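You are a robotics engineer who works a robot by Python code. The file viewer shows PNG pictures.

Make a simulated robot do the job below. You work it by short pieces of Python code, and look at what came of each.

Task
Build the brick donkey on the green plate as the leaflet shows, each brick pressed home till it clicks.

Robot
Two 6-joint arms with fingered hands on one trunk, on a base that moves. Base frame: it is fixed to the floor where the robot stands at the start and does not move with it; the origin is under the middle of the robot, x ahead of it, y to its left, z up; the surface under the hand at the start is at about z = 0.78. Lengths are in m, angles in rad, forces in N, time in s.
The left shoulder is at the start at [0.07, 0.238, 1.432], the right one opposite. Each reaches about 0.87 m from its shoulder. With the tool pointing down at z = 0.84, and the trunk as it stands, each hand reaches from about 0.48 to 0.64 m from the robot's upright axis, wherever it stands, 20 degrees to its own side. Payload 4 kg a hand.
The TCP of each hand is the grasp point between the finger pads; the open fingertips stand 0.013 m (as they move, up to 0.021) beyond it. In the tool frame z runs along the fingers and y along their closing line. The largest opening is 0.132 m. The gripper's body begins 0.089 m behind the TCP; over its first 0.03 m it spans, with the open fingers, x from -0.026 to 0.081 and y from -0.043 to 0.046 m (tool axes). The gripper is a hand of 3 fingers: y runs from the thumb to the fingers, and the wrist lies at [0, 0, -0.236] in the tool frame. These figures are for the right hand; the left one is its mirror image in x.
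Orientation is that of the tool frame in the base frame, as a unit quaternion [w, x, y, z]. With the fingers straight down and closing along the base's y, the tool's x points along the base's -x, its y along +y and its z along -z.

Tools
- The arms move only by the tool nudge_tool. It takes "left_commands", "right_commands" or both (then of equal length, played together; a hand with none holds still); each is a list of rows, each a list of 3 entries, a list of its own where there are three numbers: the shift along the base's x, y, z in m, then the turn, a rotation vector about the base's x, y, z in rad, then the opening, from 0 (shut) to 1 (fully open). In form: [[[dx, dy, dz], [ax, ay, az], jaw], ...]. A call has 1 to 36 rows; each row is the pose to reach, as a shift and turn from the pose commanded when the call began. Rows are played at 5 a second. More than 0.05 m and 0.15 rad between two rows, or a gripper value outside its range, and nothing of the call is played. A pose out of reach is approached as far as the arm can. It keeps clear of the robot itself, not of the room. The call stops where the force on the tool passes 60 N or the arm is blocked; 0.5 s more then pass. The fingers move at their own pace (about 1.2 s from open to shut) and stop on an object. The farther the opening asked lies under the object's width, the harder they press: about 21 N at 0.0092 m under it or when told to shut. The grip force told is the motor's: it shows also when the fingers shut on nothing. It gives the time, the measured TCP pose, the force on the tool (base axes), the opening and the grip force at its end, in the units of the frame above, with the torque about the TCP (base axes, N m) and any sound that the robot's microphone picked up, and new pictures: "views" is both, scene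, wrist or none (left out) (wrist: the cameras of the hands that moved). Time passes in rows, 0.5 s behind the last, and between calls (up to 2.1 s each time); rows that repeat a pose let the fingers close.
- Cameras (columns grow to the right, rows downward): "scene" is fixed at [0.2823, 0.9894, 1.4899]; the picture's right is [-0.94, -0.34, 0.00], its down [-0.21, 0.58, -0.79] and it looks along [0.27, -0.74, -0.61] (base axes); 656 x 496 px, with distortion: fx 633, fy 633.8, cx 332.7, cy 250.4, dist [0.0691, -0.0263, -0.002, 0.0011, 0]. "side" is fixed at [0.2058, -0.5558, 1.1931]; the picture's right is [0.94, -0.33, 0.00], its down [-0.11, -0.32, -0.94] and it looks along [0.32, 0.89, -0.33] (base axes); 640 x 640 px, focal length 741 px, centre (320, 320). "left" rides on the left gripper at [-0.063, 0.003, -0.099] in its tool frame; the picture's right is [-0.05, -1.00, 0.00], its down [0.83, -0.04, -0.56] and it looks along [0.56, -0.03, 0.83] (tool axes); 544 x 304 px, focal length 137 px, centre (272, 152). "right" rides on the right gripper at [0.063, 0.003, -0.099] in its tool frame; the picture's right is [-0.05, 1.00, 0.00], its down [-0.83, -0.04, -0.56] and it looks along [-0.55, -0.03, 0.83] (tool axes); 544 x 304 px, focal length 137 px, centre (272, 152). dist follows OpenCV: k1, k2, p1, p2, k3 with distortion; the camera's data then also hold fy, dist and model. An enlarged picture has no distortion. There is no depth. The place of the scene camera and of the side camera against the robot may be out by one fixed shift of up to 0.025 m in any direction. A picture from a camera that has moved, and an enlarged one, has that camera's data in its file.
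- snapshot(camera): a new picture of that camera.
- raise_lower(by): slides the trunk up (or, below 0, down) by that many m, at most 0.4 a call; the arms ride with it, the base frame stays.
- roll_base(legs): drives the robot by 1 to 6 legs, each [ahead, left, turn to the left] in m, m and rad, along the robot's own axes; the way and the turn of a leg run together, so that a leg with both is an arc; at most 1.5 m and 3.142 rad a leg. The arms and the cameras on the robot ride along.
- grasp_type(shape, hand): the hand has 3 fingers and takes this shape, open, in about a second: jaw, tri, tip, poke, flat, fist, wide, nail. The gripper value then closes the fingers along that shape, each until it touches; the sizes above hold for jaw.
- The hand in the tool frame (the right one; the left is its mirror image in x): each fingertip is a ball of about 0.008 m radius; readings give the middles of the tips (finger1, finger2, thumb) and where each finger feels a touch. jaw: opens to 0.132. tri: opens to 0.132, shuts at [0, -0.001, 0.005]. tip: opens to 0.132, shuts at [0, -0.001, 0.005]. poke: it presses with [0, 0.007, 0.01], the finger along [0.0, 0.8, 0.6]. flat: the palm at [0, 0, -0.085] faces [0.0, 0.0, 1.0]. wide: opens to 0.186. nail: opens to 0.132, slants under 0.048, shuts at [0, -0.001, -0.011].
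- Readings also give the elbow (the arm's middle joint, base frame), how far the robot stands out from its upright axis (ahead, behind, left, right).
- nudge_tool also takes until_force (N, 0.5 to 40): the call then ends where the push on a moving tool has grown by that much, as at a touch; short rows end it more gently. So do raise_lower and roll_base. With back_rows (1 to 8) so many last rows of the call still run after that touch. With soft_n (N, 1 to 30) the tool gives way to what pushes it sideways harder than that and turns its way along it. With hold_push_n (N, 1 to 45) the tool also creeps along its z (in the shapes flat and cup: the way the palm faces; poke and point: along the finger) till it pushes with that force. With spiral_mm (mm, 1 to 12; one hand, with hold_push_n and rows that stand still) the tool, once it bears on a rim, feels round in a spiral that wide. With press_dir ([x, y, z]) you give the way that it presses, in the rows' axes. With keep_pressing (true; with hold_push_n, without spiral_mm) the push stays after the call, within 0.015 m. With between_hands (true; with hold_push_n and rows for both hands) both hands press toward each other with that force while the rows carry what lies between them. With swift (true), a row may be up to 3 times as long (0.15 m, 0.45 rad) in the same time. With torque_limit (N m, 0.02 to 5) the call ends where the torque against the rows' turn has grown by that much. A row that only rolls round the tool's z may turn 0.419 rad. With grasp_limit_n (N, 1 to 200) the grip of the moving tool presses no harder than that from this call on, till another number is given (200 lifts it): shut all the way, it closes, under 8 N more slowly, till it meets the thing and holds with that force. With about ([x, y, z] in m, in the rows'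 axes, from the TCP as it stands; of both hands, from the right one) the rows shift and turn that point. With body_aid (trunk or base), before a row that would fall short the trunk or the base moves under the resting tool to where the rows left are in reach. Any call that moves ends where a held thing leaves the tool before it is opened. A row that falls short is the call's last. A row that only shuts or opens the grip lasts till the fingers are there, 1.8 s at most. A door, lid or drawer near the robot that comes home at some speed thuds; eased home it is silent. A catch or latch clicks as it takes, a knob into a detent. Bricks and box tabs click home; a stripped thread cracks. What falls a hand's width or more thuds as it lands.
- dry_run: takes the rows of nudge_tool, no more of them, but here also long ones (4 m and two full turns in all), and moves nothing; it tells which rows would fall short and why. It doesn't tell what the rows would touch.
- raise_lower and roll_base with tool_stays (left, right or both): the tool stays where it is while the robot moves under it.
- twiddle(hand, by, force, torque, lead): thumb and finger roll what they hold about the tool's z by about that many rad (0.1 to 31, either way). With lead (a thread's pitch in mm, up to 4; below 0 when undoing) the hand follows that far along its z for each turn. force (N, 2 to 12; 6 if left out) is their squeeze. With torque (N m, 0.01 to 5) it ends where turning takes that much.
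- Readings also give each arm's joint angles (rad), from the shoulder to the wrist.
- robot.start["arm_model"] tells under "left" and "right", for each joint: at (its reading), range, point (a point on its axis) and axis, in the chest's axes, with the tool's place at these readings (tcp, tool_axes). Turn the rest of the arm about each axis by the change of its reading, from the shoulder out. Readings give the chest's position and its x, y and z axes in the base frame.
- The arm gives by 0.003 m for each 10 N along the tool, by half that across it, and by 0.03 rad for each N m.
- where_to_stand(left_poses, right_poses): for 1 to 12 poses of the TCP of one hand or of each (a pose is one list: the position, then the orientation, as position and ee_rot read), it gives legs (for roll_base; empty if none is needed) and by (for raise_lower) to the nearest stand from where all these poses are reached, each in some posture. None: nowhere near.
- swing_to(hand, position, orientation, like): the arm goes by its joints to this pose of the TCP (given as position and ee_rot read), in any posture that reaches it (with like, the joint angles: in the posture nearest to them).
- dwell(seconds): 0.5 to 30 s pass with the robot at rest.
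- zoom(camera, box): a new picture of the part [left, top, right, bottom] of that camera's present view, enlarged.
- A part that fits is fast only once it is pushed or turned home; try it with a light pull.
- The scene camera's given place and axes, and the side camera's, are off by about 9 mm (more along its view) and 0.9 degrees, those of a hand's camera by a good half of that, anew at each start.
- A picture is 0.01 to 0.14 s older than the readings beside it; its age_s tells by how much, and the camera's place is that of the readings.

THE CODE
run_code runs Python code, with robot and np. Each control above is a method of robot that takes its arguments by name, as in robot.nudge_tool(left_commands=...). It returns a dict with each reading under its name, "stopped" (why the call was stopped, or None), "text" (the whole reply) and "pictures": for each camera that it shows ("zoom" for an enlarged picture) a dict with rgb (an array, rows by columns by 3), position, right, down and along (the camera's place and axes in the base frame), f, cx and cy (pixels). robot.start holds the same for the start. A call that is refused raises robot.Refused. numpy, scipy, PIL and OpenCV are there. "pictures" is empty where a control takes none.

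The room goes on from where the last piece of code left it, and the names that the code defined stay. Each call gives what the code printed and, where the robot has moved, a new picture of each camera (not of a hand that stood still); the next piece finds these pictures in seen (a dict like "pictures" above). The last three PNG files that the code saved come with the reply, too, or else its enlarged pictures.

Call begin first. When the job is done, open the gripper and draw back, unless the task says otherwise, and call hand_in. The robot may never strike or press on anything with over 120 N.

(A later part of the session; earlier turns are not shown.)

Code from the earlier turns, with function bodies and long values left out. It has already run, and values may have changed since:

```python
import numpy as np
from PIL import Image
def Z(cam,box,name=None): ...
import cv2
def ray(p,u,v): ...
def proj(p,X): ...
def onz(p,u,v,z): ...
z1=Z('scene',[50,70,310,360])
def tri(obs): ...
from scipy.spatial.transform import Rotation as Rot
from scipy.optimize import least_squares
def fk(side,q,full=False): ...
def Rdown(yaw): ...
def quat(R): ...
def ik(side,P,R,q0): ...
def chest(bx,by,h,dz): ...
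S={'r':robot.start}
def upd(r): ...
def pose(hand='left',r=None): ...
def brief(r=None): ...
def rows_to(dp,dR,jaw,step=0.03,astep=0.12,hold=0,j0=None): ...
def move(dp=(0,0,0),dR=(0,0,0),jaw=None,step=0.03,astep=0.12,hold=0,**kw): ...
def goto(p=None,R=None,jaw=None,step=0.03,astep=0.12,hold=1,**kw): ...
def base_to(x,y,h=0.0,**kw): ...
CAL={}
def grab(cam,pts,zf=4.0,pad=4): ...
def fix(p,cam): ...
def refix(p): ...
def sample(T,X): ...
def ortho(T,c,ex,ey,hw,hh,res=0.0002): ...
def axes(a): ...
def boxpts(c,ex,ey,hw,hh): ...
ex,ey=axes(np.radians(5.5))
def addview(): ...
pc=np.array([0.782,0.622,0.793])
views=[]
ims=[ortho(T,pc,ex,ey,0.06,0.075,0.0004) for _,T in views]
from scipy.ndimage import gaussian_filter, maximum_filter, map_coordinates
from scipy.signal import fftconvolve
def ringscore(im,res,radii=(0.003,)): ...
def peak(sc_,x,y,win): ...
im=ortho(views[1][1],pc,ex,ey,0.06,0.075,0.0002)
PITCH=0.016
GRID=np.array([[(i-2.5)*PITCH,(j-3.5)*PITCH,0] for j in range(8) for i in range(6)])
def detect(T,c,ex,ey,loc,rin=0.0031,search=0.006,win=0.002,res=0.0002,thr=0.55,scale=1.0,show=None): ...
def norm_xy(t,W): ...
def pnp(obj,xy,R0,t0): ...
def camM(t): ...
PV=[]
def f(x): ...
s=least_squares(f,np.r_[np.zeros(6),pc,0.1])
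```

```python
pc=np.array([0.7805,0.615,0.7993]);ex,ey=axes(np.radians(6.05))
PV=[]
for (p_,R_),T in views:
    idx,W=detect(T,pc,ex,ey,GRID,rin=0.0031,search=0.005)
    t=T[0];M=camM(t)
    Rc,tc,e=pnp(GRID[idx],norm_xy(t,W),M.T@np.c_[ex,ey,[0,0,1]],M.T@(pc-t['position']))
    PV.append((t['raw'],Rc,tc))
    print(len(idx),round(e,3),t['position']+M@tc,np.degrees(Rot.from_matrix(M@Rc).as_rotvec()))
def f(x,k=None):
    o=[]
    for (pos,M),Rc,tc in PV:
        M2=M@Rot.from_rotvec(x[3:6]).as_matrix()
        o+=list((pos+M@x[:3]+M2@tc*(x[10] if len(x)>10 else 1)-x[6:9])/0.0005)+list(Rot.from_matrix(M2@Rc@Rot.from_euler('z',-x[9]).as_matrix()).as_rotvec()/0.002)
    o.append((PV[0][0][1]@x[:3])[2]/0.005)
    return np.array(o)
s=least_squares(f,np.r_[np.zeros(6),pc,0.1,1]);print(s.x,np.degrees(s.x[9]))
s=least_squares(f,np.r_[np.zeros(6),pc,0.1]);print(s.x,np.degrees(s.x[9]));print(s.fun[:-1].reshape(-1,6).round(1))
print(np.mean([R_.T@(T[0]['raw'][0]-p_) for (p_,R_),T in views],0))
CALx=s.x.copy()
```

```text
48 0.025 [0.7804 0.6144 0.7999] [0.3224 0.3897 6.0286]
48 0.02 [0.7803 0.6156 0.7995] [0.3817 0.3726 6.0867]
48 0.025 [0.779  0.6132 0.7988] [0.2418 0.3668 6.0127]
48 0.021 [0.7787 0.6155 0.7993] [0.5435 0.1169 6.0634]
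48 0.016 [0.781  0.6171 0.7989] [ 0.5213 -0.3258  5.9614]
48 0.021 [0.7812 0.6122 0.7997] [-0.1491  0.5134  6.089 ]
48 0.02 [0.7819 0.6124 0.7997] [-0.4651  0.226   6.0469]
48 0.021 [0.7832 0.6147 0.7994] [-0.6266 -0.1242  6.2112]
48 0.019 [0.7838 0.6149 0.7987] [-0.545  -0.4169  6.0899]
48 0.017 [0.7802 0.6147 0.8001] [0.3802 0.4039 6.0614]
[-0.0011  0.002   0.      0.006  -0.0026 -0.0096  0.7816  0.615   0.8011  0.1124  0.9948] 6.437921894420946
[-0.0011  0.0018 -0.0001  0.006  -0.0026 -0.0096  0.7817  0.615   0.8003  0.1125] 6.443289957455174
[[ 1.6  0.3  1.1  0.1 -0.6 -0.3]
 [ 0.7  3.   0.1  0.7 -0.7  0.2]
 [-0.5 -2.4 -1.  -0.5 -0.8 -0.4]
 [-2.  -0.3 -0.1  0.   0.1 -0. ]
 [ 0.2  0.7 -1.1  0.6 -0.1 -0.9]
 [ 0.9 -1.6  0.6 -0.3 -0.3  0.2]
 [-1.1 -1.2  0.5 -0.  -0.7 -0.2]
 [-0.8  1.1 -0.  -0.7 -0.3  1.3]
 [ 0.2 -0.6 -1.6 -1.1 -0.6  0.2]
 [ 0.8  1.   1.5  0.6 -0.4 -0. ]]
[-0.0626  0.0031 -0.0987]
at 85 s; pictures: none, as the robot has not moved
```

```python
CAL['left']=CALx[:6].copy()
goto((0.72,0.58,0.87),Rdown(np.radians(-85)))
ims=[];ims2=[]
for sh in ('jaw','tri','tip','nail'):
    upd(robot.grasp_type(shape=sh,hand='left'))
    for j in (0.36,0.24,0.12):
        move(jaw=j,hold=2);r=S['r'];print(sh,j,r['left_finger_gap'],r['left_fingertips'])
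        if j==0.24:
            p,_=pose();sd=robot.start['pictures']['side'];u,v=proj(sd,p+[0,0,0.035])
            ims.append(Z('side',[u-53,v-53,u+53,v+53])['rgb'][:,160:480])
            ims2.append(Z('left',[272-90,110,272+90,211])['rgb'][:,112:432])
Image.fromarray(np.vstack([np.hstack(ims),np.hstack(ims2)])).save('z1.png')
upd(robot.grasp_type(shape='jaw',hand='left'));move(jaw=0.3,hold=1);brief()
```

```text
jaw 0.36 0.0463 [[-0.012, 0.0315, 0.0052], [0.0118, 0.0324, 0.0049], [0.0004, -0.0312, 0.0042]]
jaw 0.24 0.0332 [[-0.0122, 0.0244, 0.0051], [0.013, 0.0237, 0.0048], [0.0003, -0.0252, 0.0045]]
jaw 0.12 0.0157 [[-0.0122, 0.0162, 0.0046], [0.0122, 0.0161, 0.0051], [0.0003, -0.016, 0.0042]]
tri 0.36 0.0484 [[-0.0123, 0.0323, 0.005], [0.0124, 0.0303, 0.0054], [0.0006, -0.0329, 0.0036]]
tri 0.24 0.0319 [[-0.0119, 0.0239, 0.0043], [0.012, 0.0235, 0.0054], [0.0009, -0.0236, 0.004]]
tri 0.12 0.0148 [[-0.0125, 0.0153, 0.0062], [0.0121, 0.016, 0.0058], [0.0, -0.017, 0.0037]]
tip 0.36 0.0455 [[-0.0121, 0.0311, 0.0053], [0.0116, 0.0303, 0.0047], [0.0004, -0.0323, 0.0041]]
tip 0.24 0.0335 [[-0.0118, 0.0238, 0.0047], [0.0122, 0.0239, 0.0053], [-0.0004, -0.0252, 0.005]]
tip 0.12 0.0164 [[-0.0126, 0.0156, 0.0047], [0.0121, 0.0164, 0.0041], [0.0, -0.0166, 0.0039]]
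nail 0.36 0.0482 [[-0.0118, 0.0322, -0.0118], [0.0124, 0.0322, -0.0108], [0.0004, -0.0326, -0.0124]]
nail 0.24 0.0311 [[-0.0114, 0.0249, -0.0112], [0.0123, 0.0241, -0.0114], [-0.0005, -0.025, -0.0137]]
nail 0.12 0.0156 [[-0.0112, 0.0166, -0.0112], [0.0123, 0.0155, -0.0115], [0.0005, -0.0176, -0.0112]]
t 115.2 stop None p [0.7187 0.5793 0.8693] yaw -84.89 zax [-0.0028 -0.0001 -1.    ] F [0.7, -0.3, 0.3] T [0.01, -0.02, 0.0] gap 0.039 grip 0.1
at 115 s; pictures: scene, left, side, z1.png
```

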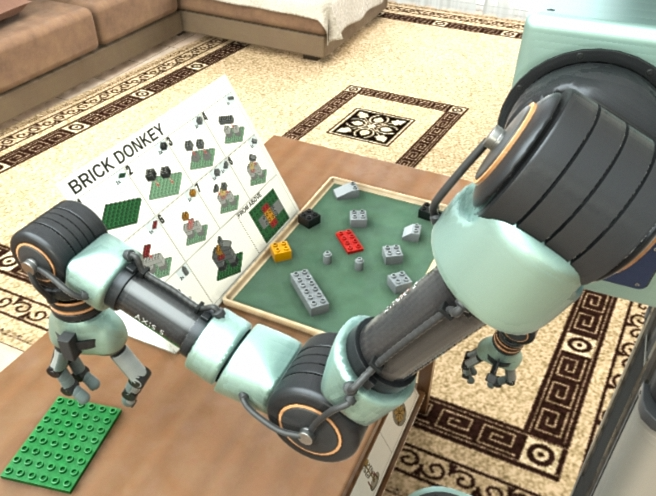

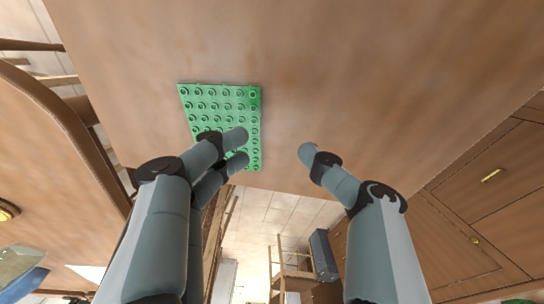

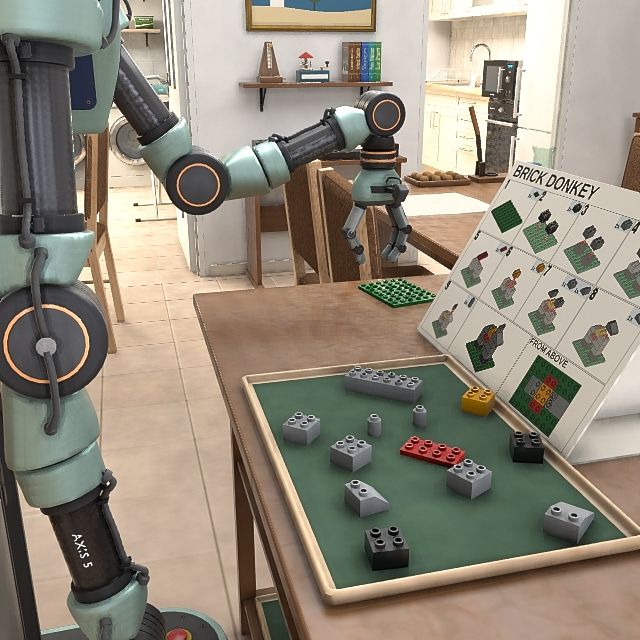

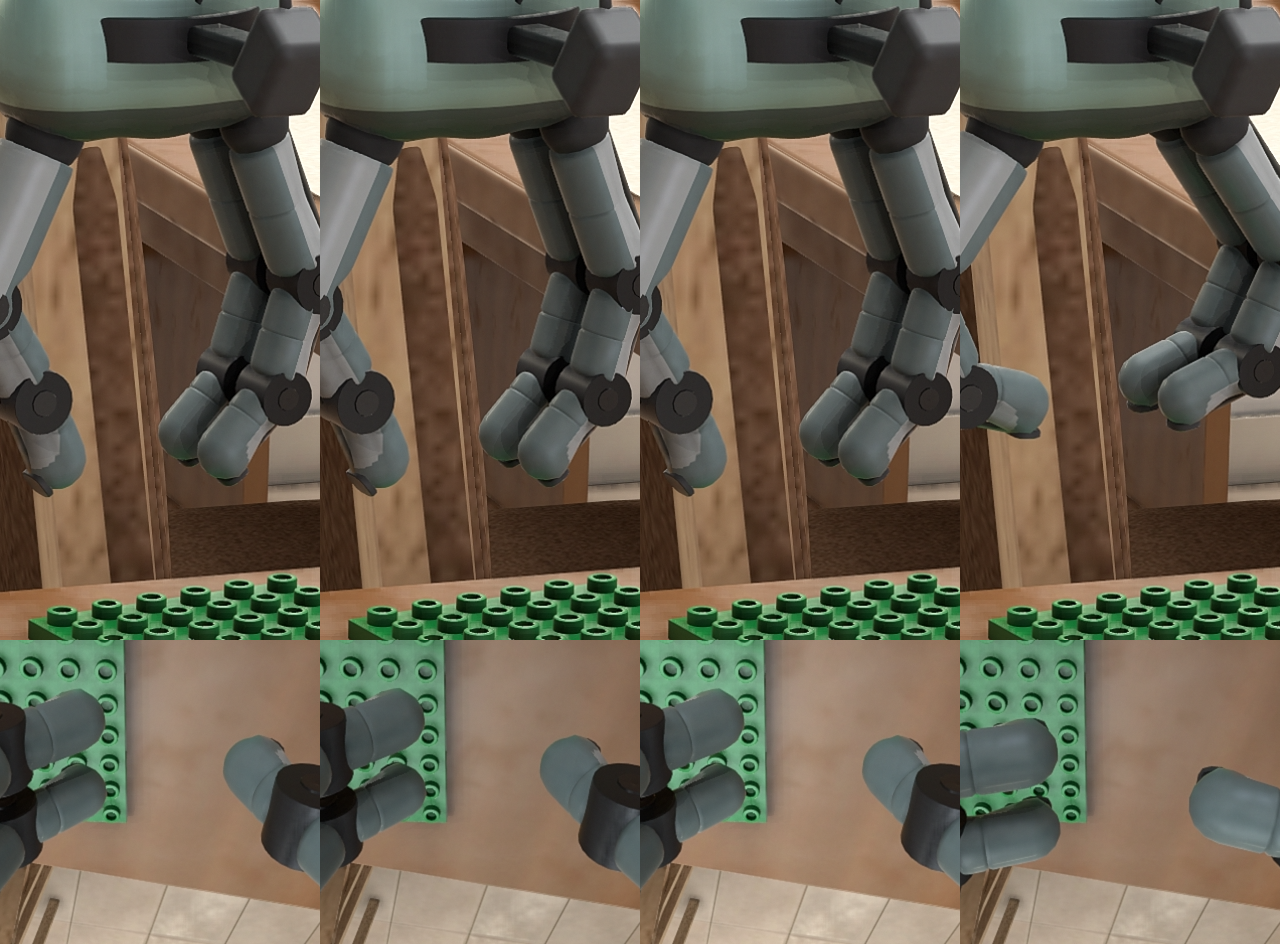

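```python
goto((0.68,0.57,0.82),Rdown(np.radians(-85)));brief()
move((0,0,-0.035),step=0.002,until_force=2.0);brief();print(S['r']['text'][:700])
upd(robot.dwell(seconds=0.6));brief()
p,R=pose()
tt=grab('left',boxpts(p,ex,ey,0.04,0.03),5)
tips=np.array(S['r']['left_fingertips']);print(tips)
t=fix(Z('left',[215,115,335,182]),'left');im=t['rgb'].copy()
for q in tips:
    X=p+R@q;uv=proj(t,X);rr=t['f']*0.008/((X-t['position'])@t['along'])
    cv2.circle(im,(int(uv[0]),int(uv[1])),int(rr),(255,0,0),1)
Image.fromarray(im).save('z1.png')
move((0,0,0.05));brief()
```

```text
t 116.2 stop None p [0.6814 0.5737 0.8209] yaw -84.89 zax [-0.0001  0.0028 -1.    ] F [0.3, -0.6, 0.4] T [-0.02, -0.01, -0.02] gap 0.0393 grip 0.1
t 119.9 stop stopped in row 16 (left hand): the force on the tool changed by as much as was asked; the commanded pose now lies on the row's line, as far along as the tool got p [0.6824 0.572  0.7947] yaw -84.89 zax [-0.0028 -0.0001 -1.    ] F [-0.2, -0.4, 0.4] T [-0.02, -0.01, -0.04] gap 0.04 grip 0.1
t: 119.9
left_position: [0.6824, 0.572, 0.7947]
left_ee_rot: [-0.001, 0.675, 0.738, -0.001]
left_wrist_force: [-0.2, -0.4, 0.4]
left_ft_torque: [-0.02, -0.01, -0.04]
left_finger_gap: 0.04
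left_grip_force: 0.1
left_shape: jaw
left_fingertips: [[-0.012, 0.0283, 0.005], [0.0119, 0.0277, 0.0041], [-0.0003, -0.0297, 0.0041]]
left_joint angles: [0.272, 0.002, 0.0, 1.525, 0.0, -1.796, 0.159]
left_elbow: [0.3657, 0.5952, 0.989]
right_position: [0.2718, -0.0074, 0.4334]
right_ee_rot: [0.126, 0.715, 0.687, 0.015]
right_wrist_force: [-0.3, 0.6, 0.0]
right_ft_torque: [-0.04, 0.01, 0.0]
right_finger_gap: 0.0262
right_grip_force: 0.1
right_shape: jaw
right_fingertips: [[0.0116, 0.02, 0.0052], [-0.0121, 0.
t 120.5 stop None p [0.6824 0.5721 0.7947] yaw -84.89 zax [-0.0028 -0.0001 -1.    ] F [-0.3, -0.1, -0.3] T [0.01, -0.01, -0.03] gap 0.04 grip 0.1
[[-0.012   0.0283  0.005 ]
 [ 0.0119  0.0277  0.0041]
 [-0.0003 -0.0297  0.0041]]
t 121.4 stop None p [0.6824 0.5722 0.8446] yaw -84.89 zax [-0.0028 -0.0001 -1.    ] F [1.0, 0.3, -0.8] T [-0.04, 0.01, 0.0] gap 0.0401 grip 0.1
at 121 s; pictures: scene, left, side, z1.png
```

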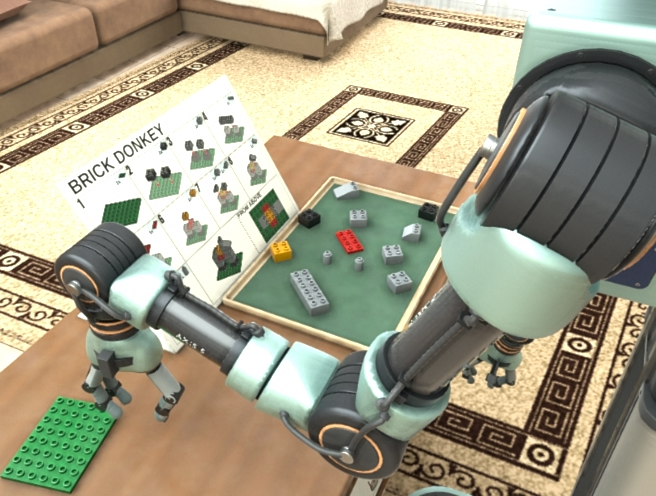

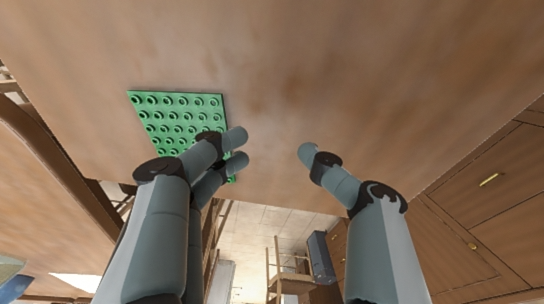

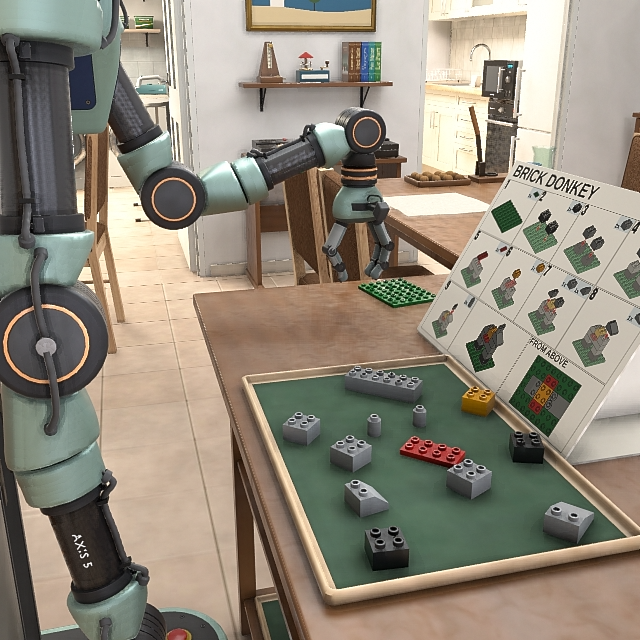

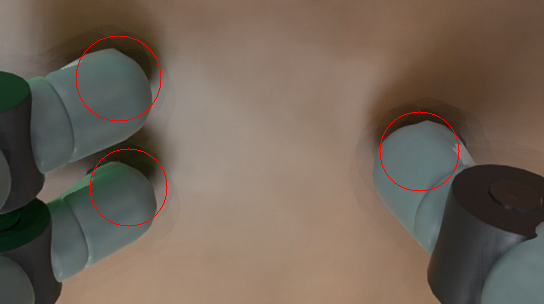

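```python
goto((0.66,0.615,0.82),Rdown(np.radians(-175)),jaw=0.8);upd(robot.dwell(seconds=0.5));brief()
pc=np.array([0.7817,0.615,0.8003]);ex,ey=axes(np.radians(6.44));ez=np.array([0,0,1.])
T=grab('left',boxpts(pc,ex,ey,0.06,0.075)+[pc-0.06*ex-0.02*ez],6)
def fitgrid(T,c,a,loc,**kw):
    ex,ey=axes(a);loc=np.array(loc)
    idx,W=detect(T,c,ex,ey,loc,**kw);t=T[0];M=camM(t)
    Rc,tc,e=pnp(loc[idx],norm_xy(t,W),M.T@np.c_[ex,ey,[0,0,1]],M.T@(np.array(c)-t['position']))
    return t['position']+M@tc,M@Rc,len(idx),e
c1,R1,n,e=fitgrid(T,pc,np.radians(6.44),GRID,search=0.004);print(c1,np.degrees(Rot.from_matrix(R1).as_rotvec()),n,e)
def ruler(im,res,step=0.002):
    im=im.copy();h=im.shape[0];c=(h-1)/2
    for k in range(-30,31):
        y=int(round(c-k*step/res))
        if 0<=y<h:
            cv2.line(im,(0,y),(14 if k%5 else 30,y),(255,255,0),1)
    return im
A=ortho(T,c1-0.048*R1[:,0],-R1[:,1],R1[:,2],0.03,0.016,0.0001)
B=ortho(T,c1-0.0447*R1[:,0],-R1[:,1],R1[:,2],0.03,0.016,0.0001)
Image.fromarray(np.hstack([ruler(A,0.0001),ruler(B,0.0001)])).save('z1.png')
```

```text
t 125.1 stop None p [0.6592 0.6132 0.8199] yaw -175.19 zax [-0.0077 -0.0063 -0.9999] F [0.1, 0.5, 0.1] T [0.0, 0.0, 0.0] gap 0.1057 grip 0.0
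[0.7815 0.6148 0.7993] [-0.0028  0.1008  6.3936] 48 0.01218092689671422
at 125 s; pictures: scene, left, side, z1.png
```

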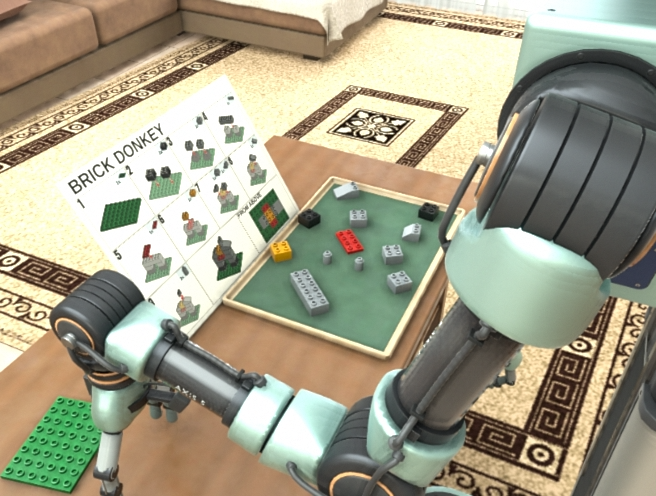

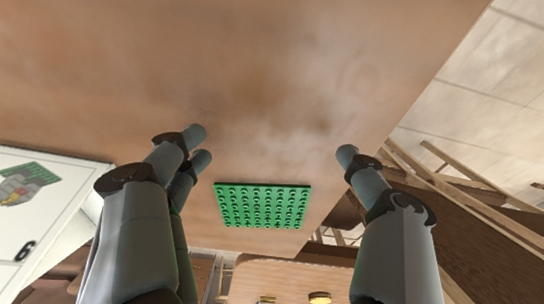

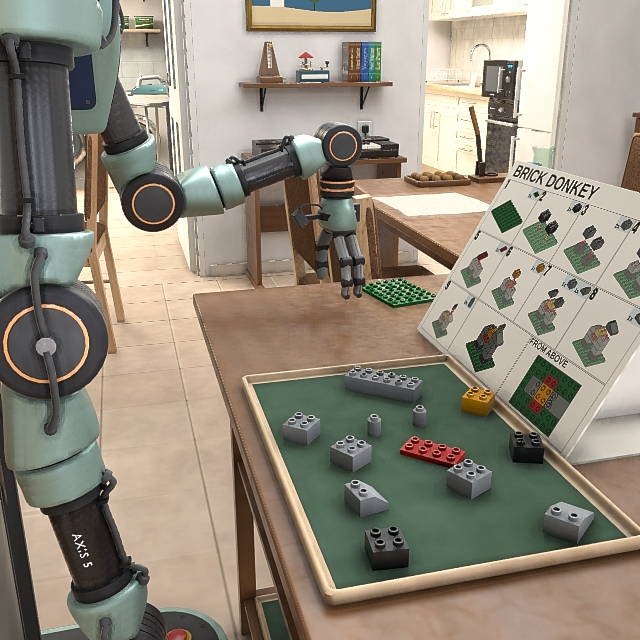

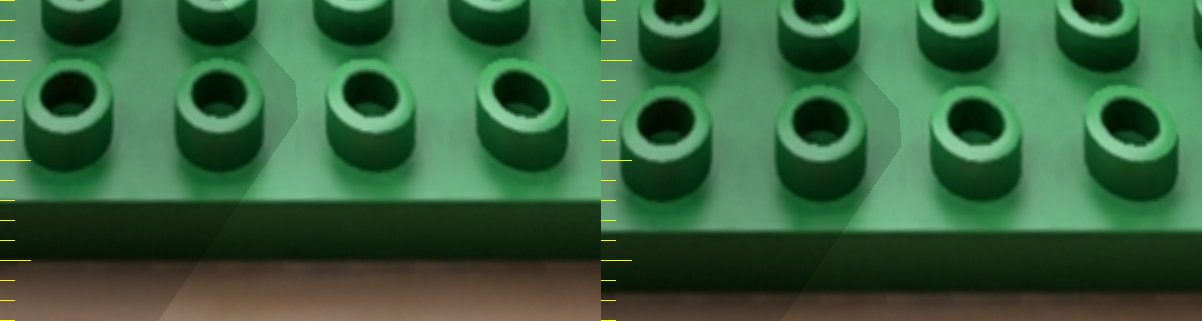

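```python
CAL['left'][:3]=CALx[:3]+PV[0][0][1].T@np.array([0,0,-0.009])
ZP=0.7913  # ring plane of the plate
PL={'c':np.array([0.7817,0.615,ZP]),'a':np.radians(6.44)}
sd=robot.start['pictures']['side']
print(tri([(z1,98,197),(sd,516,162)]),tri([(z1,300,489),(sd,418,329)]),tri([(z1,514,243),(sd,570,462)]))
goto((0.73,0.62,0.90),Rdown(np.radians(-94)),jaw=0.5);brief()
upd(robot.raise_lower(by=0.02));print(S['r']['chest position'])
base_to(0.04,0.37,-0.07)
base_to(0.02,-0.05,-0.07);brief()
```

```text
(array([0.8746, 0.4318, 1.0391]), [np.float64(0.00232111186215426), np.float64(0.002321111862154476)]) (array([0.7299, 0.4486, 0.7797]), [np.float64(0.00011022754653124249), np.float64(0.00011022754653121395)]) (array([0.703 , 0.0262, 0.7737]), [np.float64(0.0007084669077619947), np.float64(0.0007084669077617347)])
t 128.1 stop None p [0.731  0.6199 0.8982] yaw -94.05 zax [ 0.0045  0.0069 -1.    ] F [-0.5, 0.3, -0.8] T [-0.02, -0.01, 0.0] gap 0.0656 grip 0.1
[0.1672, 0.3697, 1.3099]
base [0.0413, 0.3745, -0.07] None
base [0.0166, -0.0546, -0.07] None
t 134.1 stop None p [0.5846 0.1992 0.92  ] yaw -94.13 zax [ 0.0045  0.0069 -1.    ] F [-0.5, 0.6, -0.1] T [-0.01, 0.03, -0.02] gap 0.0656 grip 0.0
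at 134 s; pictures: scene, right, left, side
```

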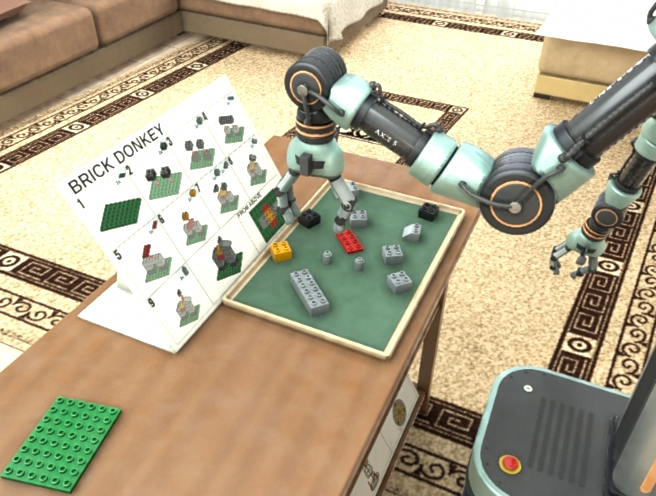

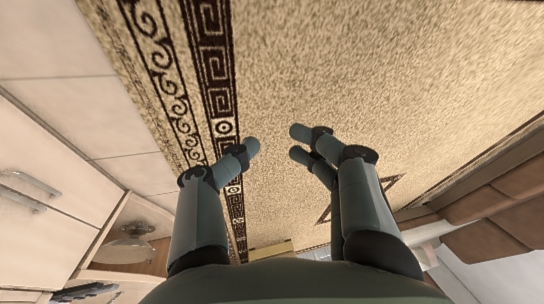

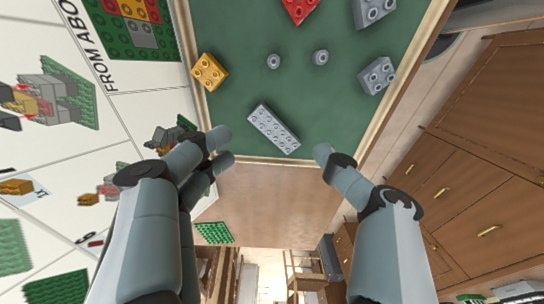

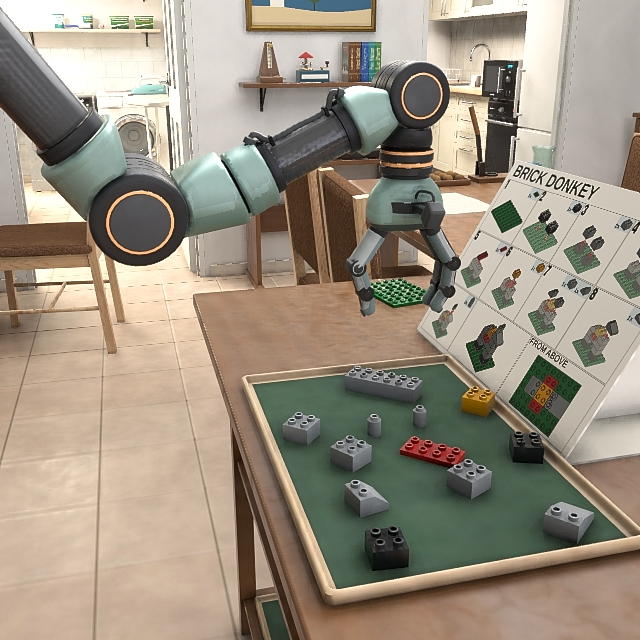

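```python
def drawgrid(im,c,res,step=0.05):
    im=im.copy();h,w=im.shape[:2]
    for x in np.arange(0,1.2,step):
        u=int(round((w-1)/2+(x-c[0])/res))
        if 0<=u<w: cv2.line(im,(u,0),(u,12),(255,255,0),1);cv2.putText(im,'%.2f'%x,(u-16,26),0,0.45,(255,255,0),1)
    for y in np.arange(-0.5,1.2,step):
        v=int(round((h-1)/2-(y-c[1])/res))
        if 0<=v<h: cv2.line(im,(0,v),(12,v),(255,255,0),1);cv2.putText(im,'%.2f'%y,(14,v+5),0,0.45,(255,255,0),1)
    return im
X_,Y_=axes(0)
goto((0.56,0.19,0.92),Rdown(np.radians(-90)),jaw=1.0);upd(robot.dwell(seconds=0.5))
c_=np.array([0.57,0.2,0.806]);TA=grab('left',boxpts(c_,X_,Y_,0.17,0.12),3)
A=drawgrid(ortho(TA,c_,X_,Y_,0.18,0.13,0.0004),c_,0.0004)
base_to(0.02,-0.22,-0.07);upd(robot.dwell(seconds=0.5));brief()
c_=np.array([0.56,0.02,0.806]);TB=grab('left',boxpts(c_,X_,Y_,0.17,0.12),3)
B=drawgrid(ortho(TB,c_,X_,Y_,0.18,0.13,0.0004),c_,0.0004)
Image.fromarray(A).save('z1.png');Image.fromarray(B).save('z2.png')
```

```text
base [0.0209, -0.2166, -0.073] None
t 138.5 stop None p [0.5866 0.0283 0.9169] yaw -93.56 zax [ 0.0016  0.007  -1.    ] F [-0.9, 0.5, 0.0] T [0.03, 0.01, -0.03] gap 0.1321 grip 0.2
at 138 s; pictures: scene, right, left, side, z1.png, z2.png
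```

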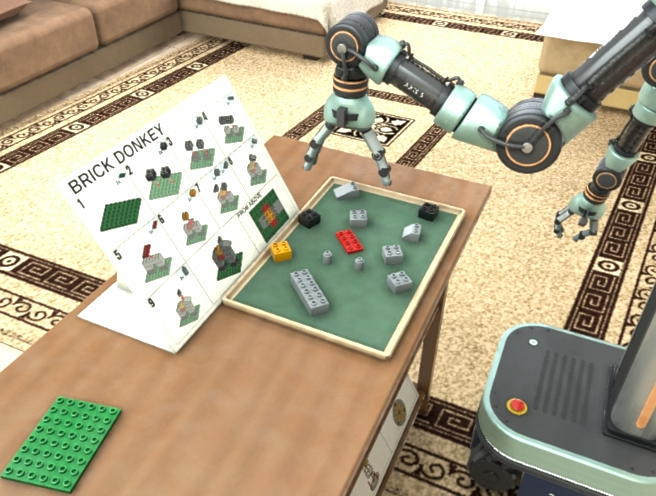

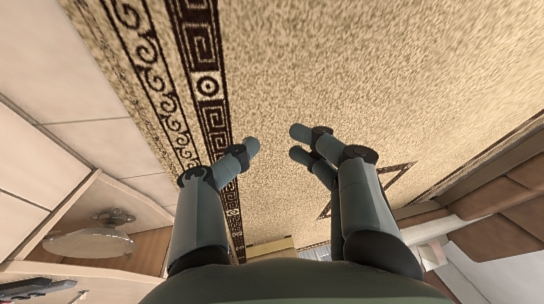

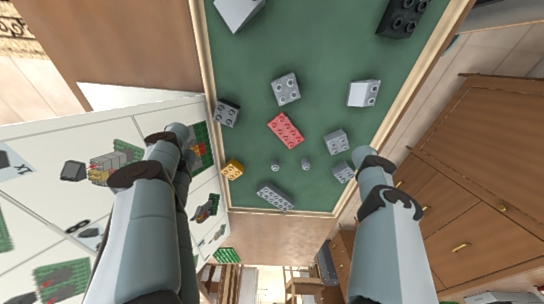

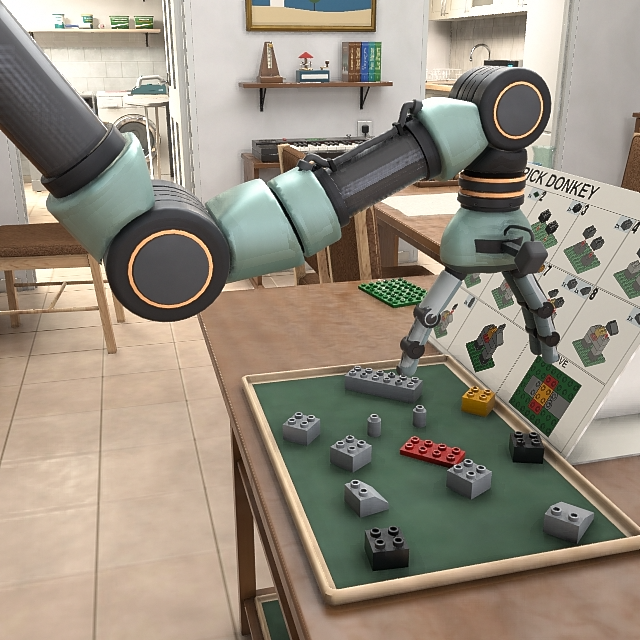

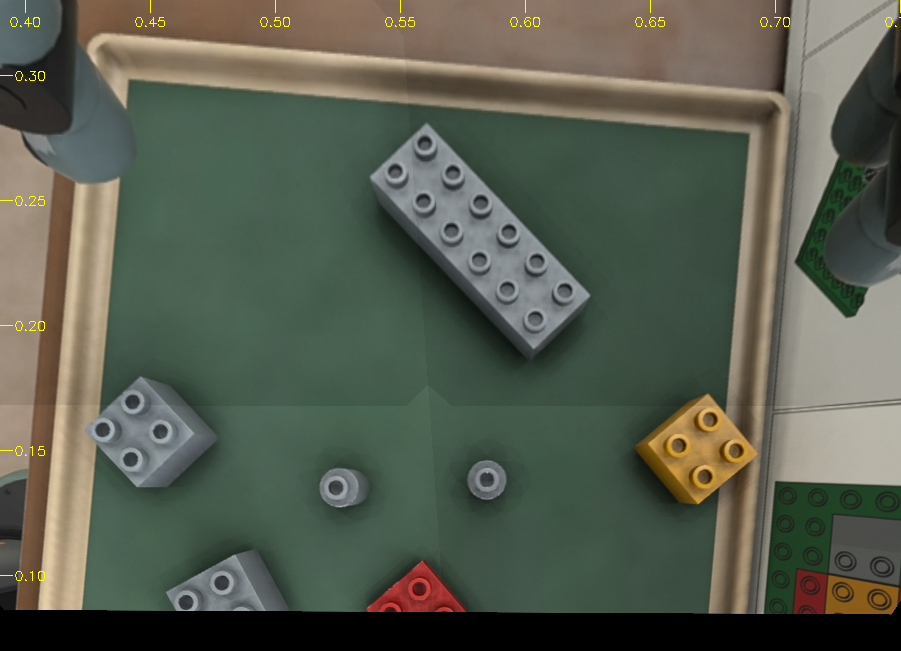

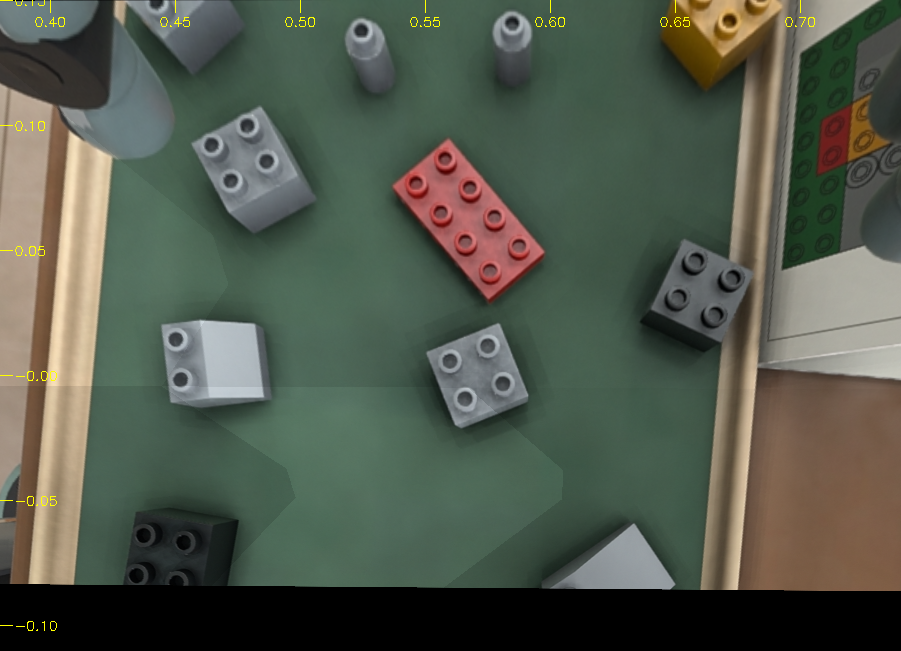

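```python
def studs(nx,ny): return np.array([[(i-(nx-1)/2)*PITCH,(j-(ny-1)/2)*PITCH,0] for j in range(ny) for i in range(nx)])
def fitflat(T,c,a,loc,fixz=False,**kw):
    """level stud pattern: x,y,z,angle"""
    c=np.array(c,float);loc=np.array(loc)
    for it in range(2):
        ex,ey=axes(a)
        idx,W=detect(T,c,ex,ey,loc,**kw);t=T[0];M=camM(t);xy=norm_xy(t,W);z0=c[2]
        def f(x):
            P=(loc[idx]@Rot.from_euler('z',x[3]).as_matrix().T+x[:3]-t['position'])@M
            return np.r_[((P[:,:2]/P[:,2:]-xy)*P[:,2:]*1000).ravel(),(x[2]-z0)*(1e4 if fixz else 1)]
        s=least_squares(f,np.r_[c,a],loss='soft_l1',f_scale=0.1);c=s.x[:3];a=s.x[3]
        kw=dict(kw,search=0.001,win=0.001)
    return c,a,len(idx),np.abs(s.fun[:-1]).mean()
def look(c,rad=0.035,zf=6,cam='left'):
    upd(robot.dwell(seconds=0.5))
    return grab(cam,boxpts(c,X_,Y_,rad,rad)+boxpts(np.array(c)-[0,0,0.025],X_,Y_,rad*0.7,rad*0.7),zf)
def stand_for(P,ahead=0.57,left=0.27,h=-0.07):
    c_,s_=np.cos(h),np.sin(h)
    return P[0]-(c_*ahead-s_*left),P[1]-(s_*ahead+c_*left),h
move(jaw=0.36)
B1=np.array([0.661,0.035,0.8085]);aB=np.radians(-24.7)
goto((0.585,0.03,0.90),Rdown(aB+np.pi))
base_to(*stand_for(B1))
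goto(B1+[0,0,0.045],Rdown(aB+np.pi));brief()
T=look(B1)
B1,aB,n,e=fitflat(T,B1,aB,studs(2,2),search=0.007,show='z1.png');print(B1,np.degrees(aB),n,e,S['sco'])
Image.fromarray(ortho(T,B1-[0,0,0.012],X_,Y_,0.05,0.05)).save('z2.png')
```

```text
base [0.0767, -0.2003, -0.072] None
t 147.0 stop None p [0.6581 0.0346 0.8526] yaw 155.29 zax [-0.0024 -0.0015 -1.    ] F [-0.1, -0.1, 0.1] T [0.01, 0.0, 0.01] gap 0.047 grip 0.0
[0.6605 0.0347 0.8096] -25.19126586638196 4 0.04426586910940632 [0.7662 0.8697 0.7989 0.799 ]
at 148 s; pictures: scene, right, left, side, z1.png, z2.png
```

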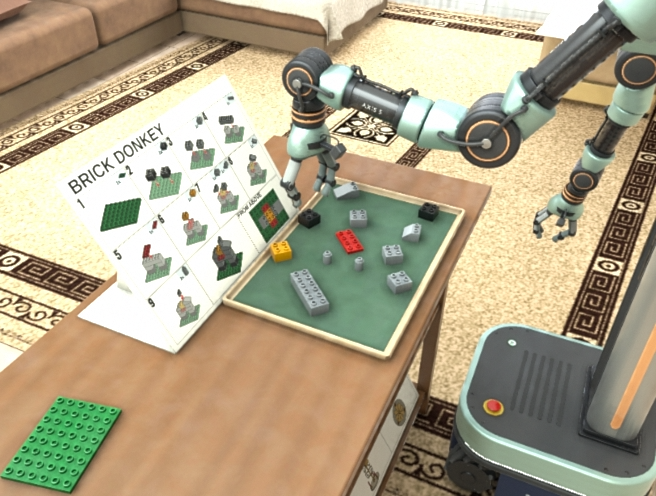

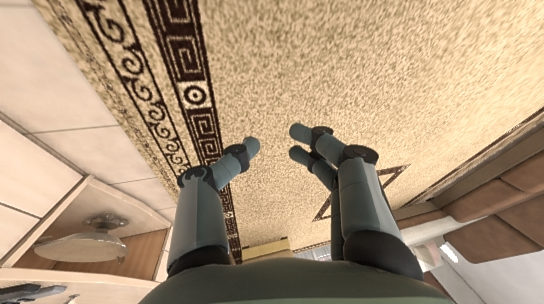

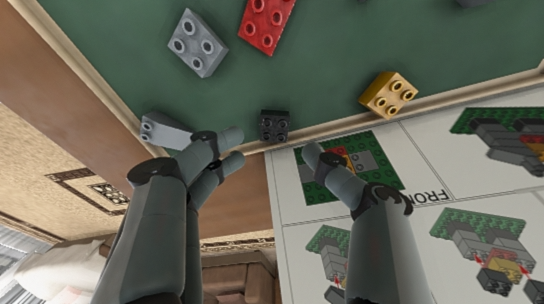

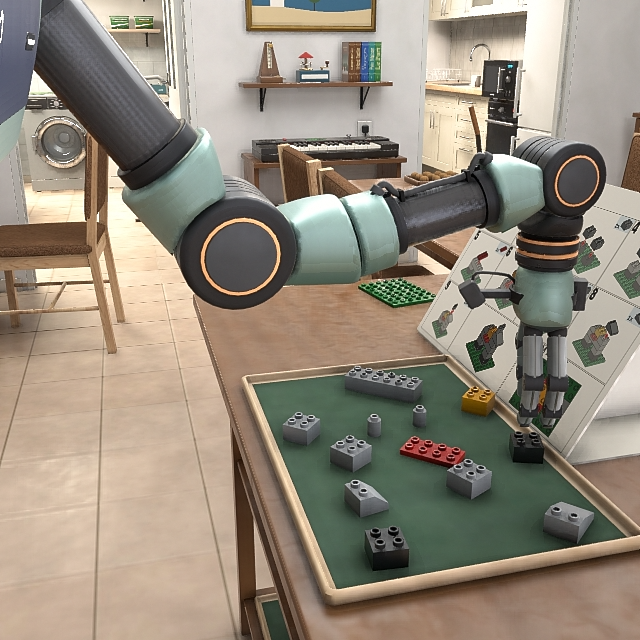

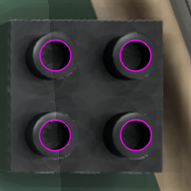

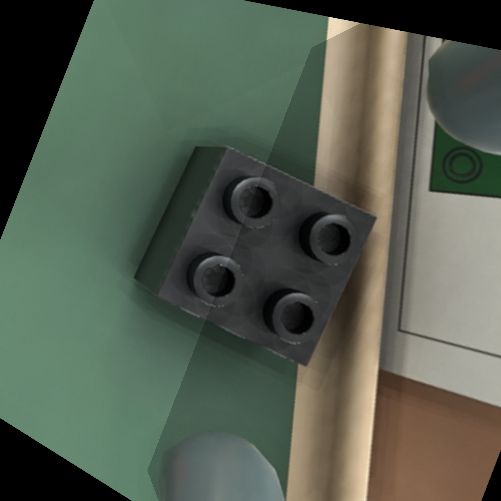

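```python
def tips(r=None):
    r=r or S['r'];print('tips',r['left_fingertips'],[l for l in r['text'].split('\n') if ('touch' in l or 'sound' in l or 'click' in l or 'heard' in l)])
goto(B1+[0,0,0.02],Rdown(aB+np.pi),jaw=0.33);brief()
goto(B1+[0,0,-0.004],Rdown(aB+np.pi),step=0.004,until_force=3);brief()
T=look(B1)
c2,a2,n,e=fitflat(T,B1,aB,studs(2,2),search=0.004);p,R=pose();print(c2,np.degrees(a2),n,e,'in tool',R.T@(c2-p))
Z('left',[215,115,335,182],'z1.png')
u,v=proj(sd,B1);Z('side',[u-53,v-53,u+53,v+53],'z2.png');
```

```text
t 148.5 stop None p [0.662  0.0363 0.8308] yaw 154.82 zax [ 0.0024  0.0015 -1.    ] F [-0.2, 0.9, -1.1] T [-0.01, 0.04, 0.03] gap 0.0426 grip 0.0
t 150.3 stop None p [0.6602 0.0329 0.8058] yaw 154.82 zax [ 0.0024  0.0015 -1.    ] F [0.0, 0.3, -0.5] T [0.0, 0.02, -0.01] gap 0.0436 grip 0.0
[0.6597 0.0354 0.8078] -24.982063909962616 4 0.029219615867039084 in tool [-0.0013 -0.002  -0.002 ]
at 151 s; pictures: scene, left, side, z1.png, z2.png
```

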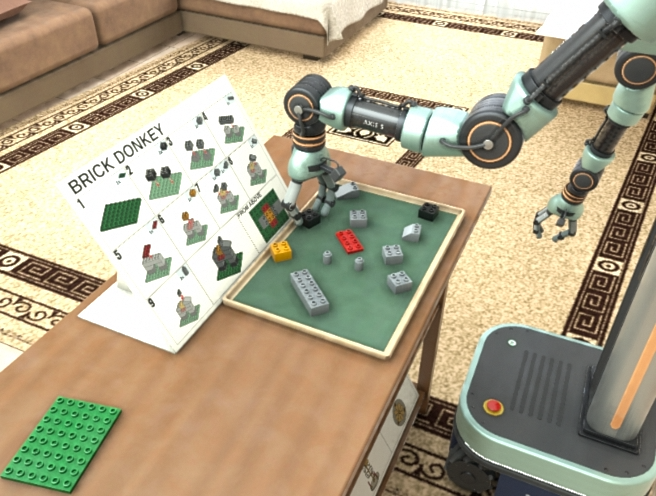

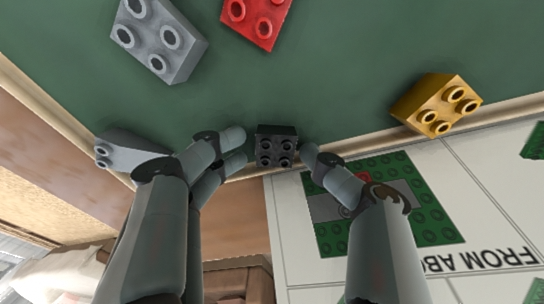

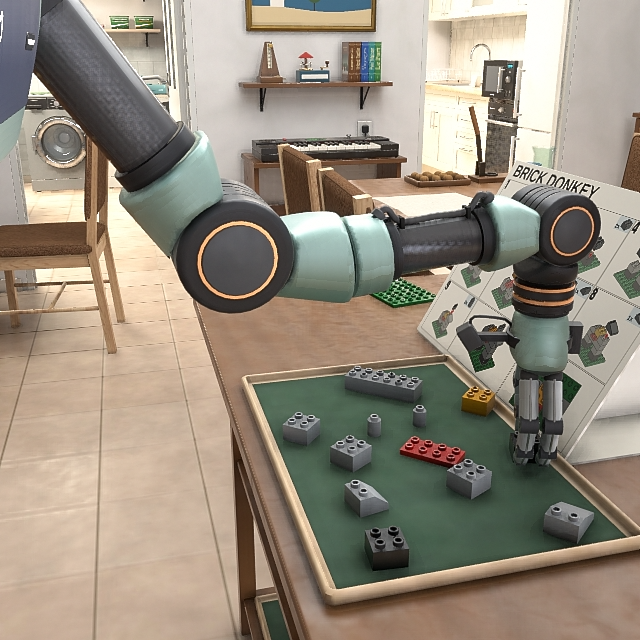

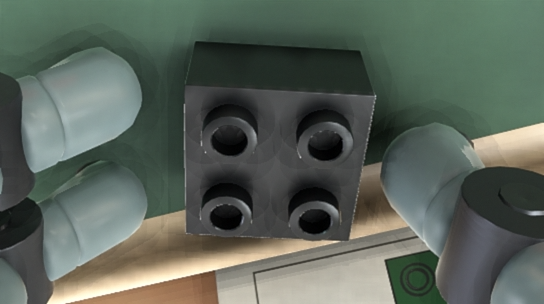

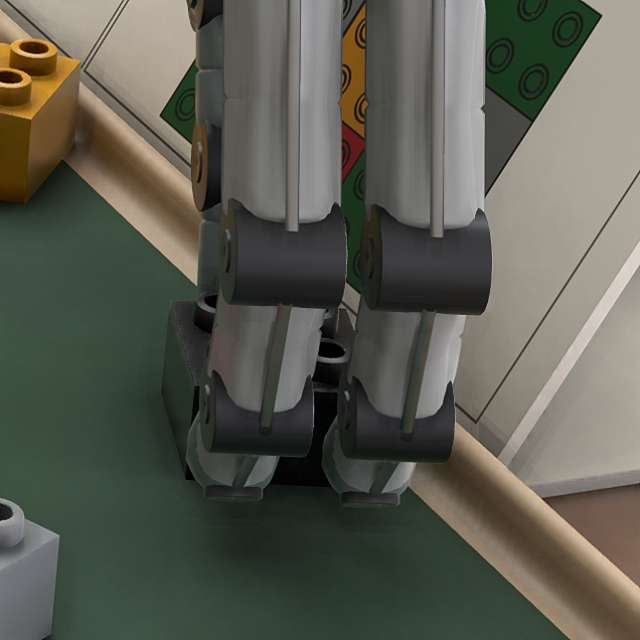

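```python
Mt=Rot.from_matrix([R_.T@T_[0]['raw'][1] for (p_,R_),T_ in views]).mean().as_matrix()
pt=np.mean([R_.T@(T_[0]['raw'][0]-p_) for (p_,R_),T_ in views],0)
HE={'t':pt+Mt@CALx[:3]+np.array([0,0,0.0065]),'R':Mt@Rot.from_rotvec(CALx[3:6]).as_matrix()}
print(HE)
ZP=0.7938;PL['c'][2]=ZP
CMD={}
def resync(keepR=False):
    p,R=pose()
    q=robot.snapshot(camera='left')['pictures']['left'];M=np.array([q['right'],q['down'],q['along']]).T
    R2=Rot.from_matrix(M@Mt.T).as_matrix();Rm=Rot.from_matrix([R,R2]).mean().as_matrix()
    p2=q['position']-Rm@pt
    CMD['p']=0.6*p+0.4*p2
    if not keepR: CMD['R']=Rm
def fix(p,cam):
    p=dict(p);p['cam']=cam
    M=np.array([p['right'],p['down'],p['along']]).T
    U,_,Vt=np.linalg.svd(M);M=U@Vt
    p['raw']=(np.array(p['position']),M)
    if cam=='left':
        p['position']=CMD['p']+CMD['R']@HE['t'];p['right'],p['down'],p['along']=(CMD['R']@HE['R']).T
        p['tool']=(CMD['p'].copy(),CMD['R'].copy())
        return p
    return refix(p)
def move(dp=(0,0,0),dR=(0,0,0),jaw=None,step=0.03,astep=0.12,hold=0,**kw):
    if jaw is None: jaw=S['jaw']
    S['jaw']=jaw;dp=np.array(dp,float);dR=np.array(dR,float)
    r=upd(robot.nudge_tool(left_commands=rows_to(dp,dR,jaw,step,astep,hold),**kw))
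    CMD['p']=CMD['p']+dp;CMD['R']=Rot.from_rotvec(dR).as_matrix()@CMD['R']
    p,R=pose()
    if r['stopped'] or 'hold_push_n' in kw or 'soft_n' in kw:
        resync(keepR=np.linalg.norm(dR)<0.02)
    elif np.linalg.norm(p-CMD['p'])>0.005 or Rot.from_matrix(R@CMD['R'].T).magnitude()>0.025:
        print('!! off command',p-CMD['p'],Rot.from_matrix(R@CMD['R'].T).as_rotvec());resync()
    return r
def goto(p=None,R=None,jaw=None,step=0.03,astep=0.12,hold=0,**kw):
    dp=np.zeros(3) if p is None else np.array(p)-CMD['p']
    dR=np.zeros(3) if R is None else Rot.from_matrix(R@CMD['R'].T).as_rotvec()
    return move(dp,dR,jaw,step,astep,hold,**kw)
_base_to=base_to
def base_to(*a,**k):
    r=_base_to(*a,**k);upd(robot.dwell(seconds=0.5));resync();return r
def intool(X): return CMD['R'].T@(np.array(X)-CMD['p'])
resync()
T=look(B1)
B1,aB,n,e=fitflat(T,B1,aB,studs(2,2),search=0.004);print(B1,np.degrees(aB),n,e,'in tool',intool(B1))
goto(B1+[0,0,-0.004],Rdown(aB+np.pi));T=look(B1)
c2,a2,n,e=fitflat(T,B1,aB,studs(2,2),search=0.004);print(c2,np.degrees(a2),n,e,'in tool',intool(c2))
move(jaw=0.26);move(jaw=0.0,hold=2,grasp_limit_n=12);brief();tips();print(S['r']['text'][:900])
T=look(B1)
c2,a2,n,e=fitflat(T,B1,aB,studs(2,2),search=0.004);print(c2,np.degrees(a2),n,e,'in tool',intool(c2))
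Z('left',[215,115,335,182],'z1.png');
```

```text
{'t': array([-0.0611,  0.0042, -0.0933]), 'R': array([[-0.0591,  0.8332,  0.5498],
       [-0.9982, -0.0532, -0.0267],
       [ 0.007 , -0.5504,  0.8349]])}
[0.6602 0.0348 0.8107] -25.166648128844237 4 0.026518356354574633 in tool [-0.0001 -0.0015 -0.0051]
[0.6601 0.0352 0.8112] -25.09124794683781 4 0.013162338130359441 in tool [-0.0002 -0.0003 -0.0045]
t 154.5 stop None p [0.6594 0.0361 0.8078] yaw 154.82 zax [ 0.0024  0.0015 -1.    ] F [0.0, -0.7, 0.7] T [0.0, 0.03, -0.01] gap 0.0289 grip 12.7
tips [[-0.0117, 0.0189, 0.0048], [0.0124, 0.0189, 0.005], [-0.0005, -0.0251, 0.0023]] ['left_touch: [[-0.0121, 0.0132, 0.0047], [0.0118, 0.0131, 0.0051], [0.0, -0.0174, 0.0018]]']
t: 154.5
left_position: [0.6594, 0.0361, 0.8078]
left_ee_rot: [-0.001, 0.976, -0.218, 0.001]
left_wrist_force: [0.0, -0.7, 0.7]
left_mean force: [-0.22, 0.08, 0.27]
left_ft_torque: [0.0, 0.03, -0.01]
left_finger_gap: 0.0289
left_grip_force: 12.7
left_shape: jaw
left_fingertips: [[-0.0117, 0.0189, 0.0048], [0.0124, 0.0189, 0.005], [-0.0005, -0.0251, 0.0023]]
left_touch: [[-0.0121, 0.0132, 0.0047], [0.0118, 0.0131, 0.0051], [0.0, -0.0174, 0.0018]]
left_joint angles: [0.492, 0.075, 0.0, 1.161, 0.065, -1.651, -1.972]
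left_elbow: [0.3409, 0.0478, 1.0431]
right_position: [0.1831, -0.5758, 0.4572]
right_ee_rot: [0.125, 0.716, 0.687, 0.016]
right_wrist_force: [-0.1, 1.0, 0.6]
right_mean force: [-0.27, 0.1, 0.33]
right_ft_torque: [0.04, -0.03, 0.03]
right_finger_gap: 0.0262
right_grip_force: 0.0
right_shape: jaw
right_fingertips: [[0.0116, 0.02, 0.0052], [-0.0121, 0.0213, 0.005], [-0.0003, -0.022
[0.6612 0.0373 0.8117] -24.827402020696447 4 0.024762312641187507 in tool [-0.0002 -0.0026 -0.005 ]
at 155 s; pictures: scene, left, side, z1.png
```

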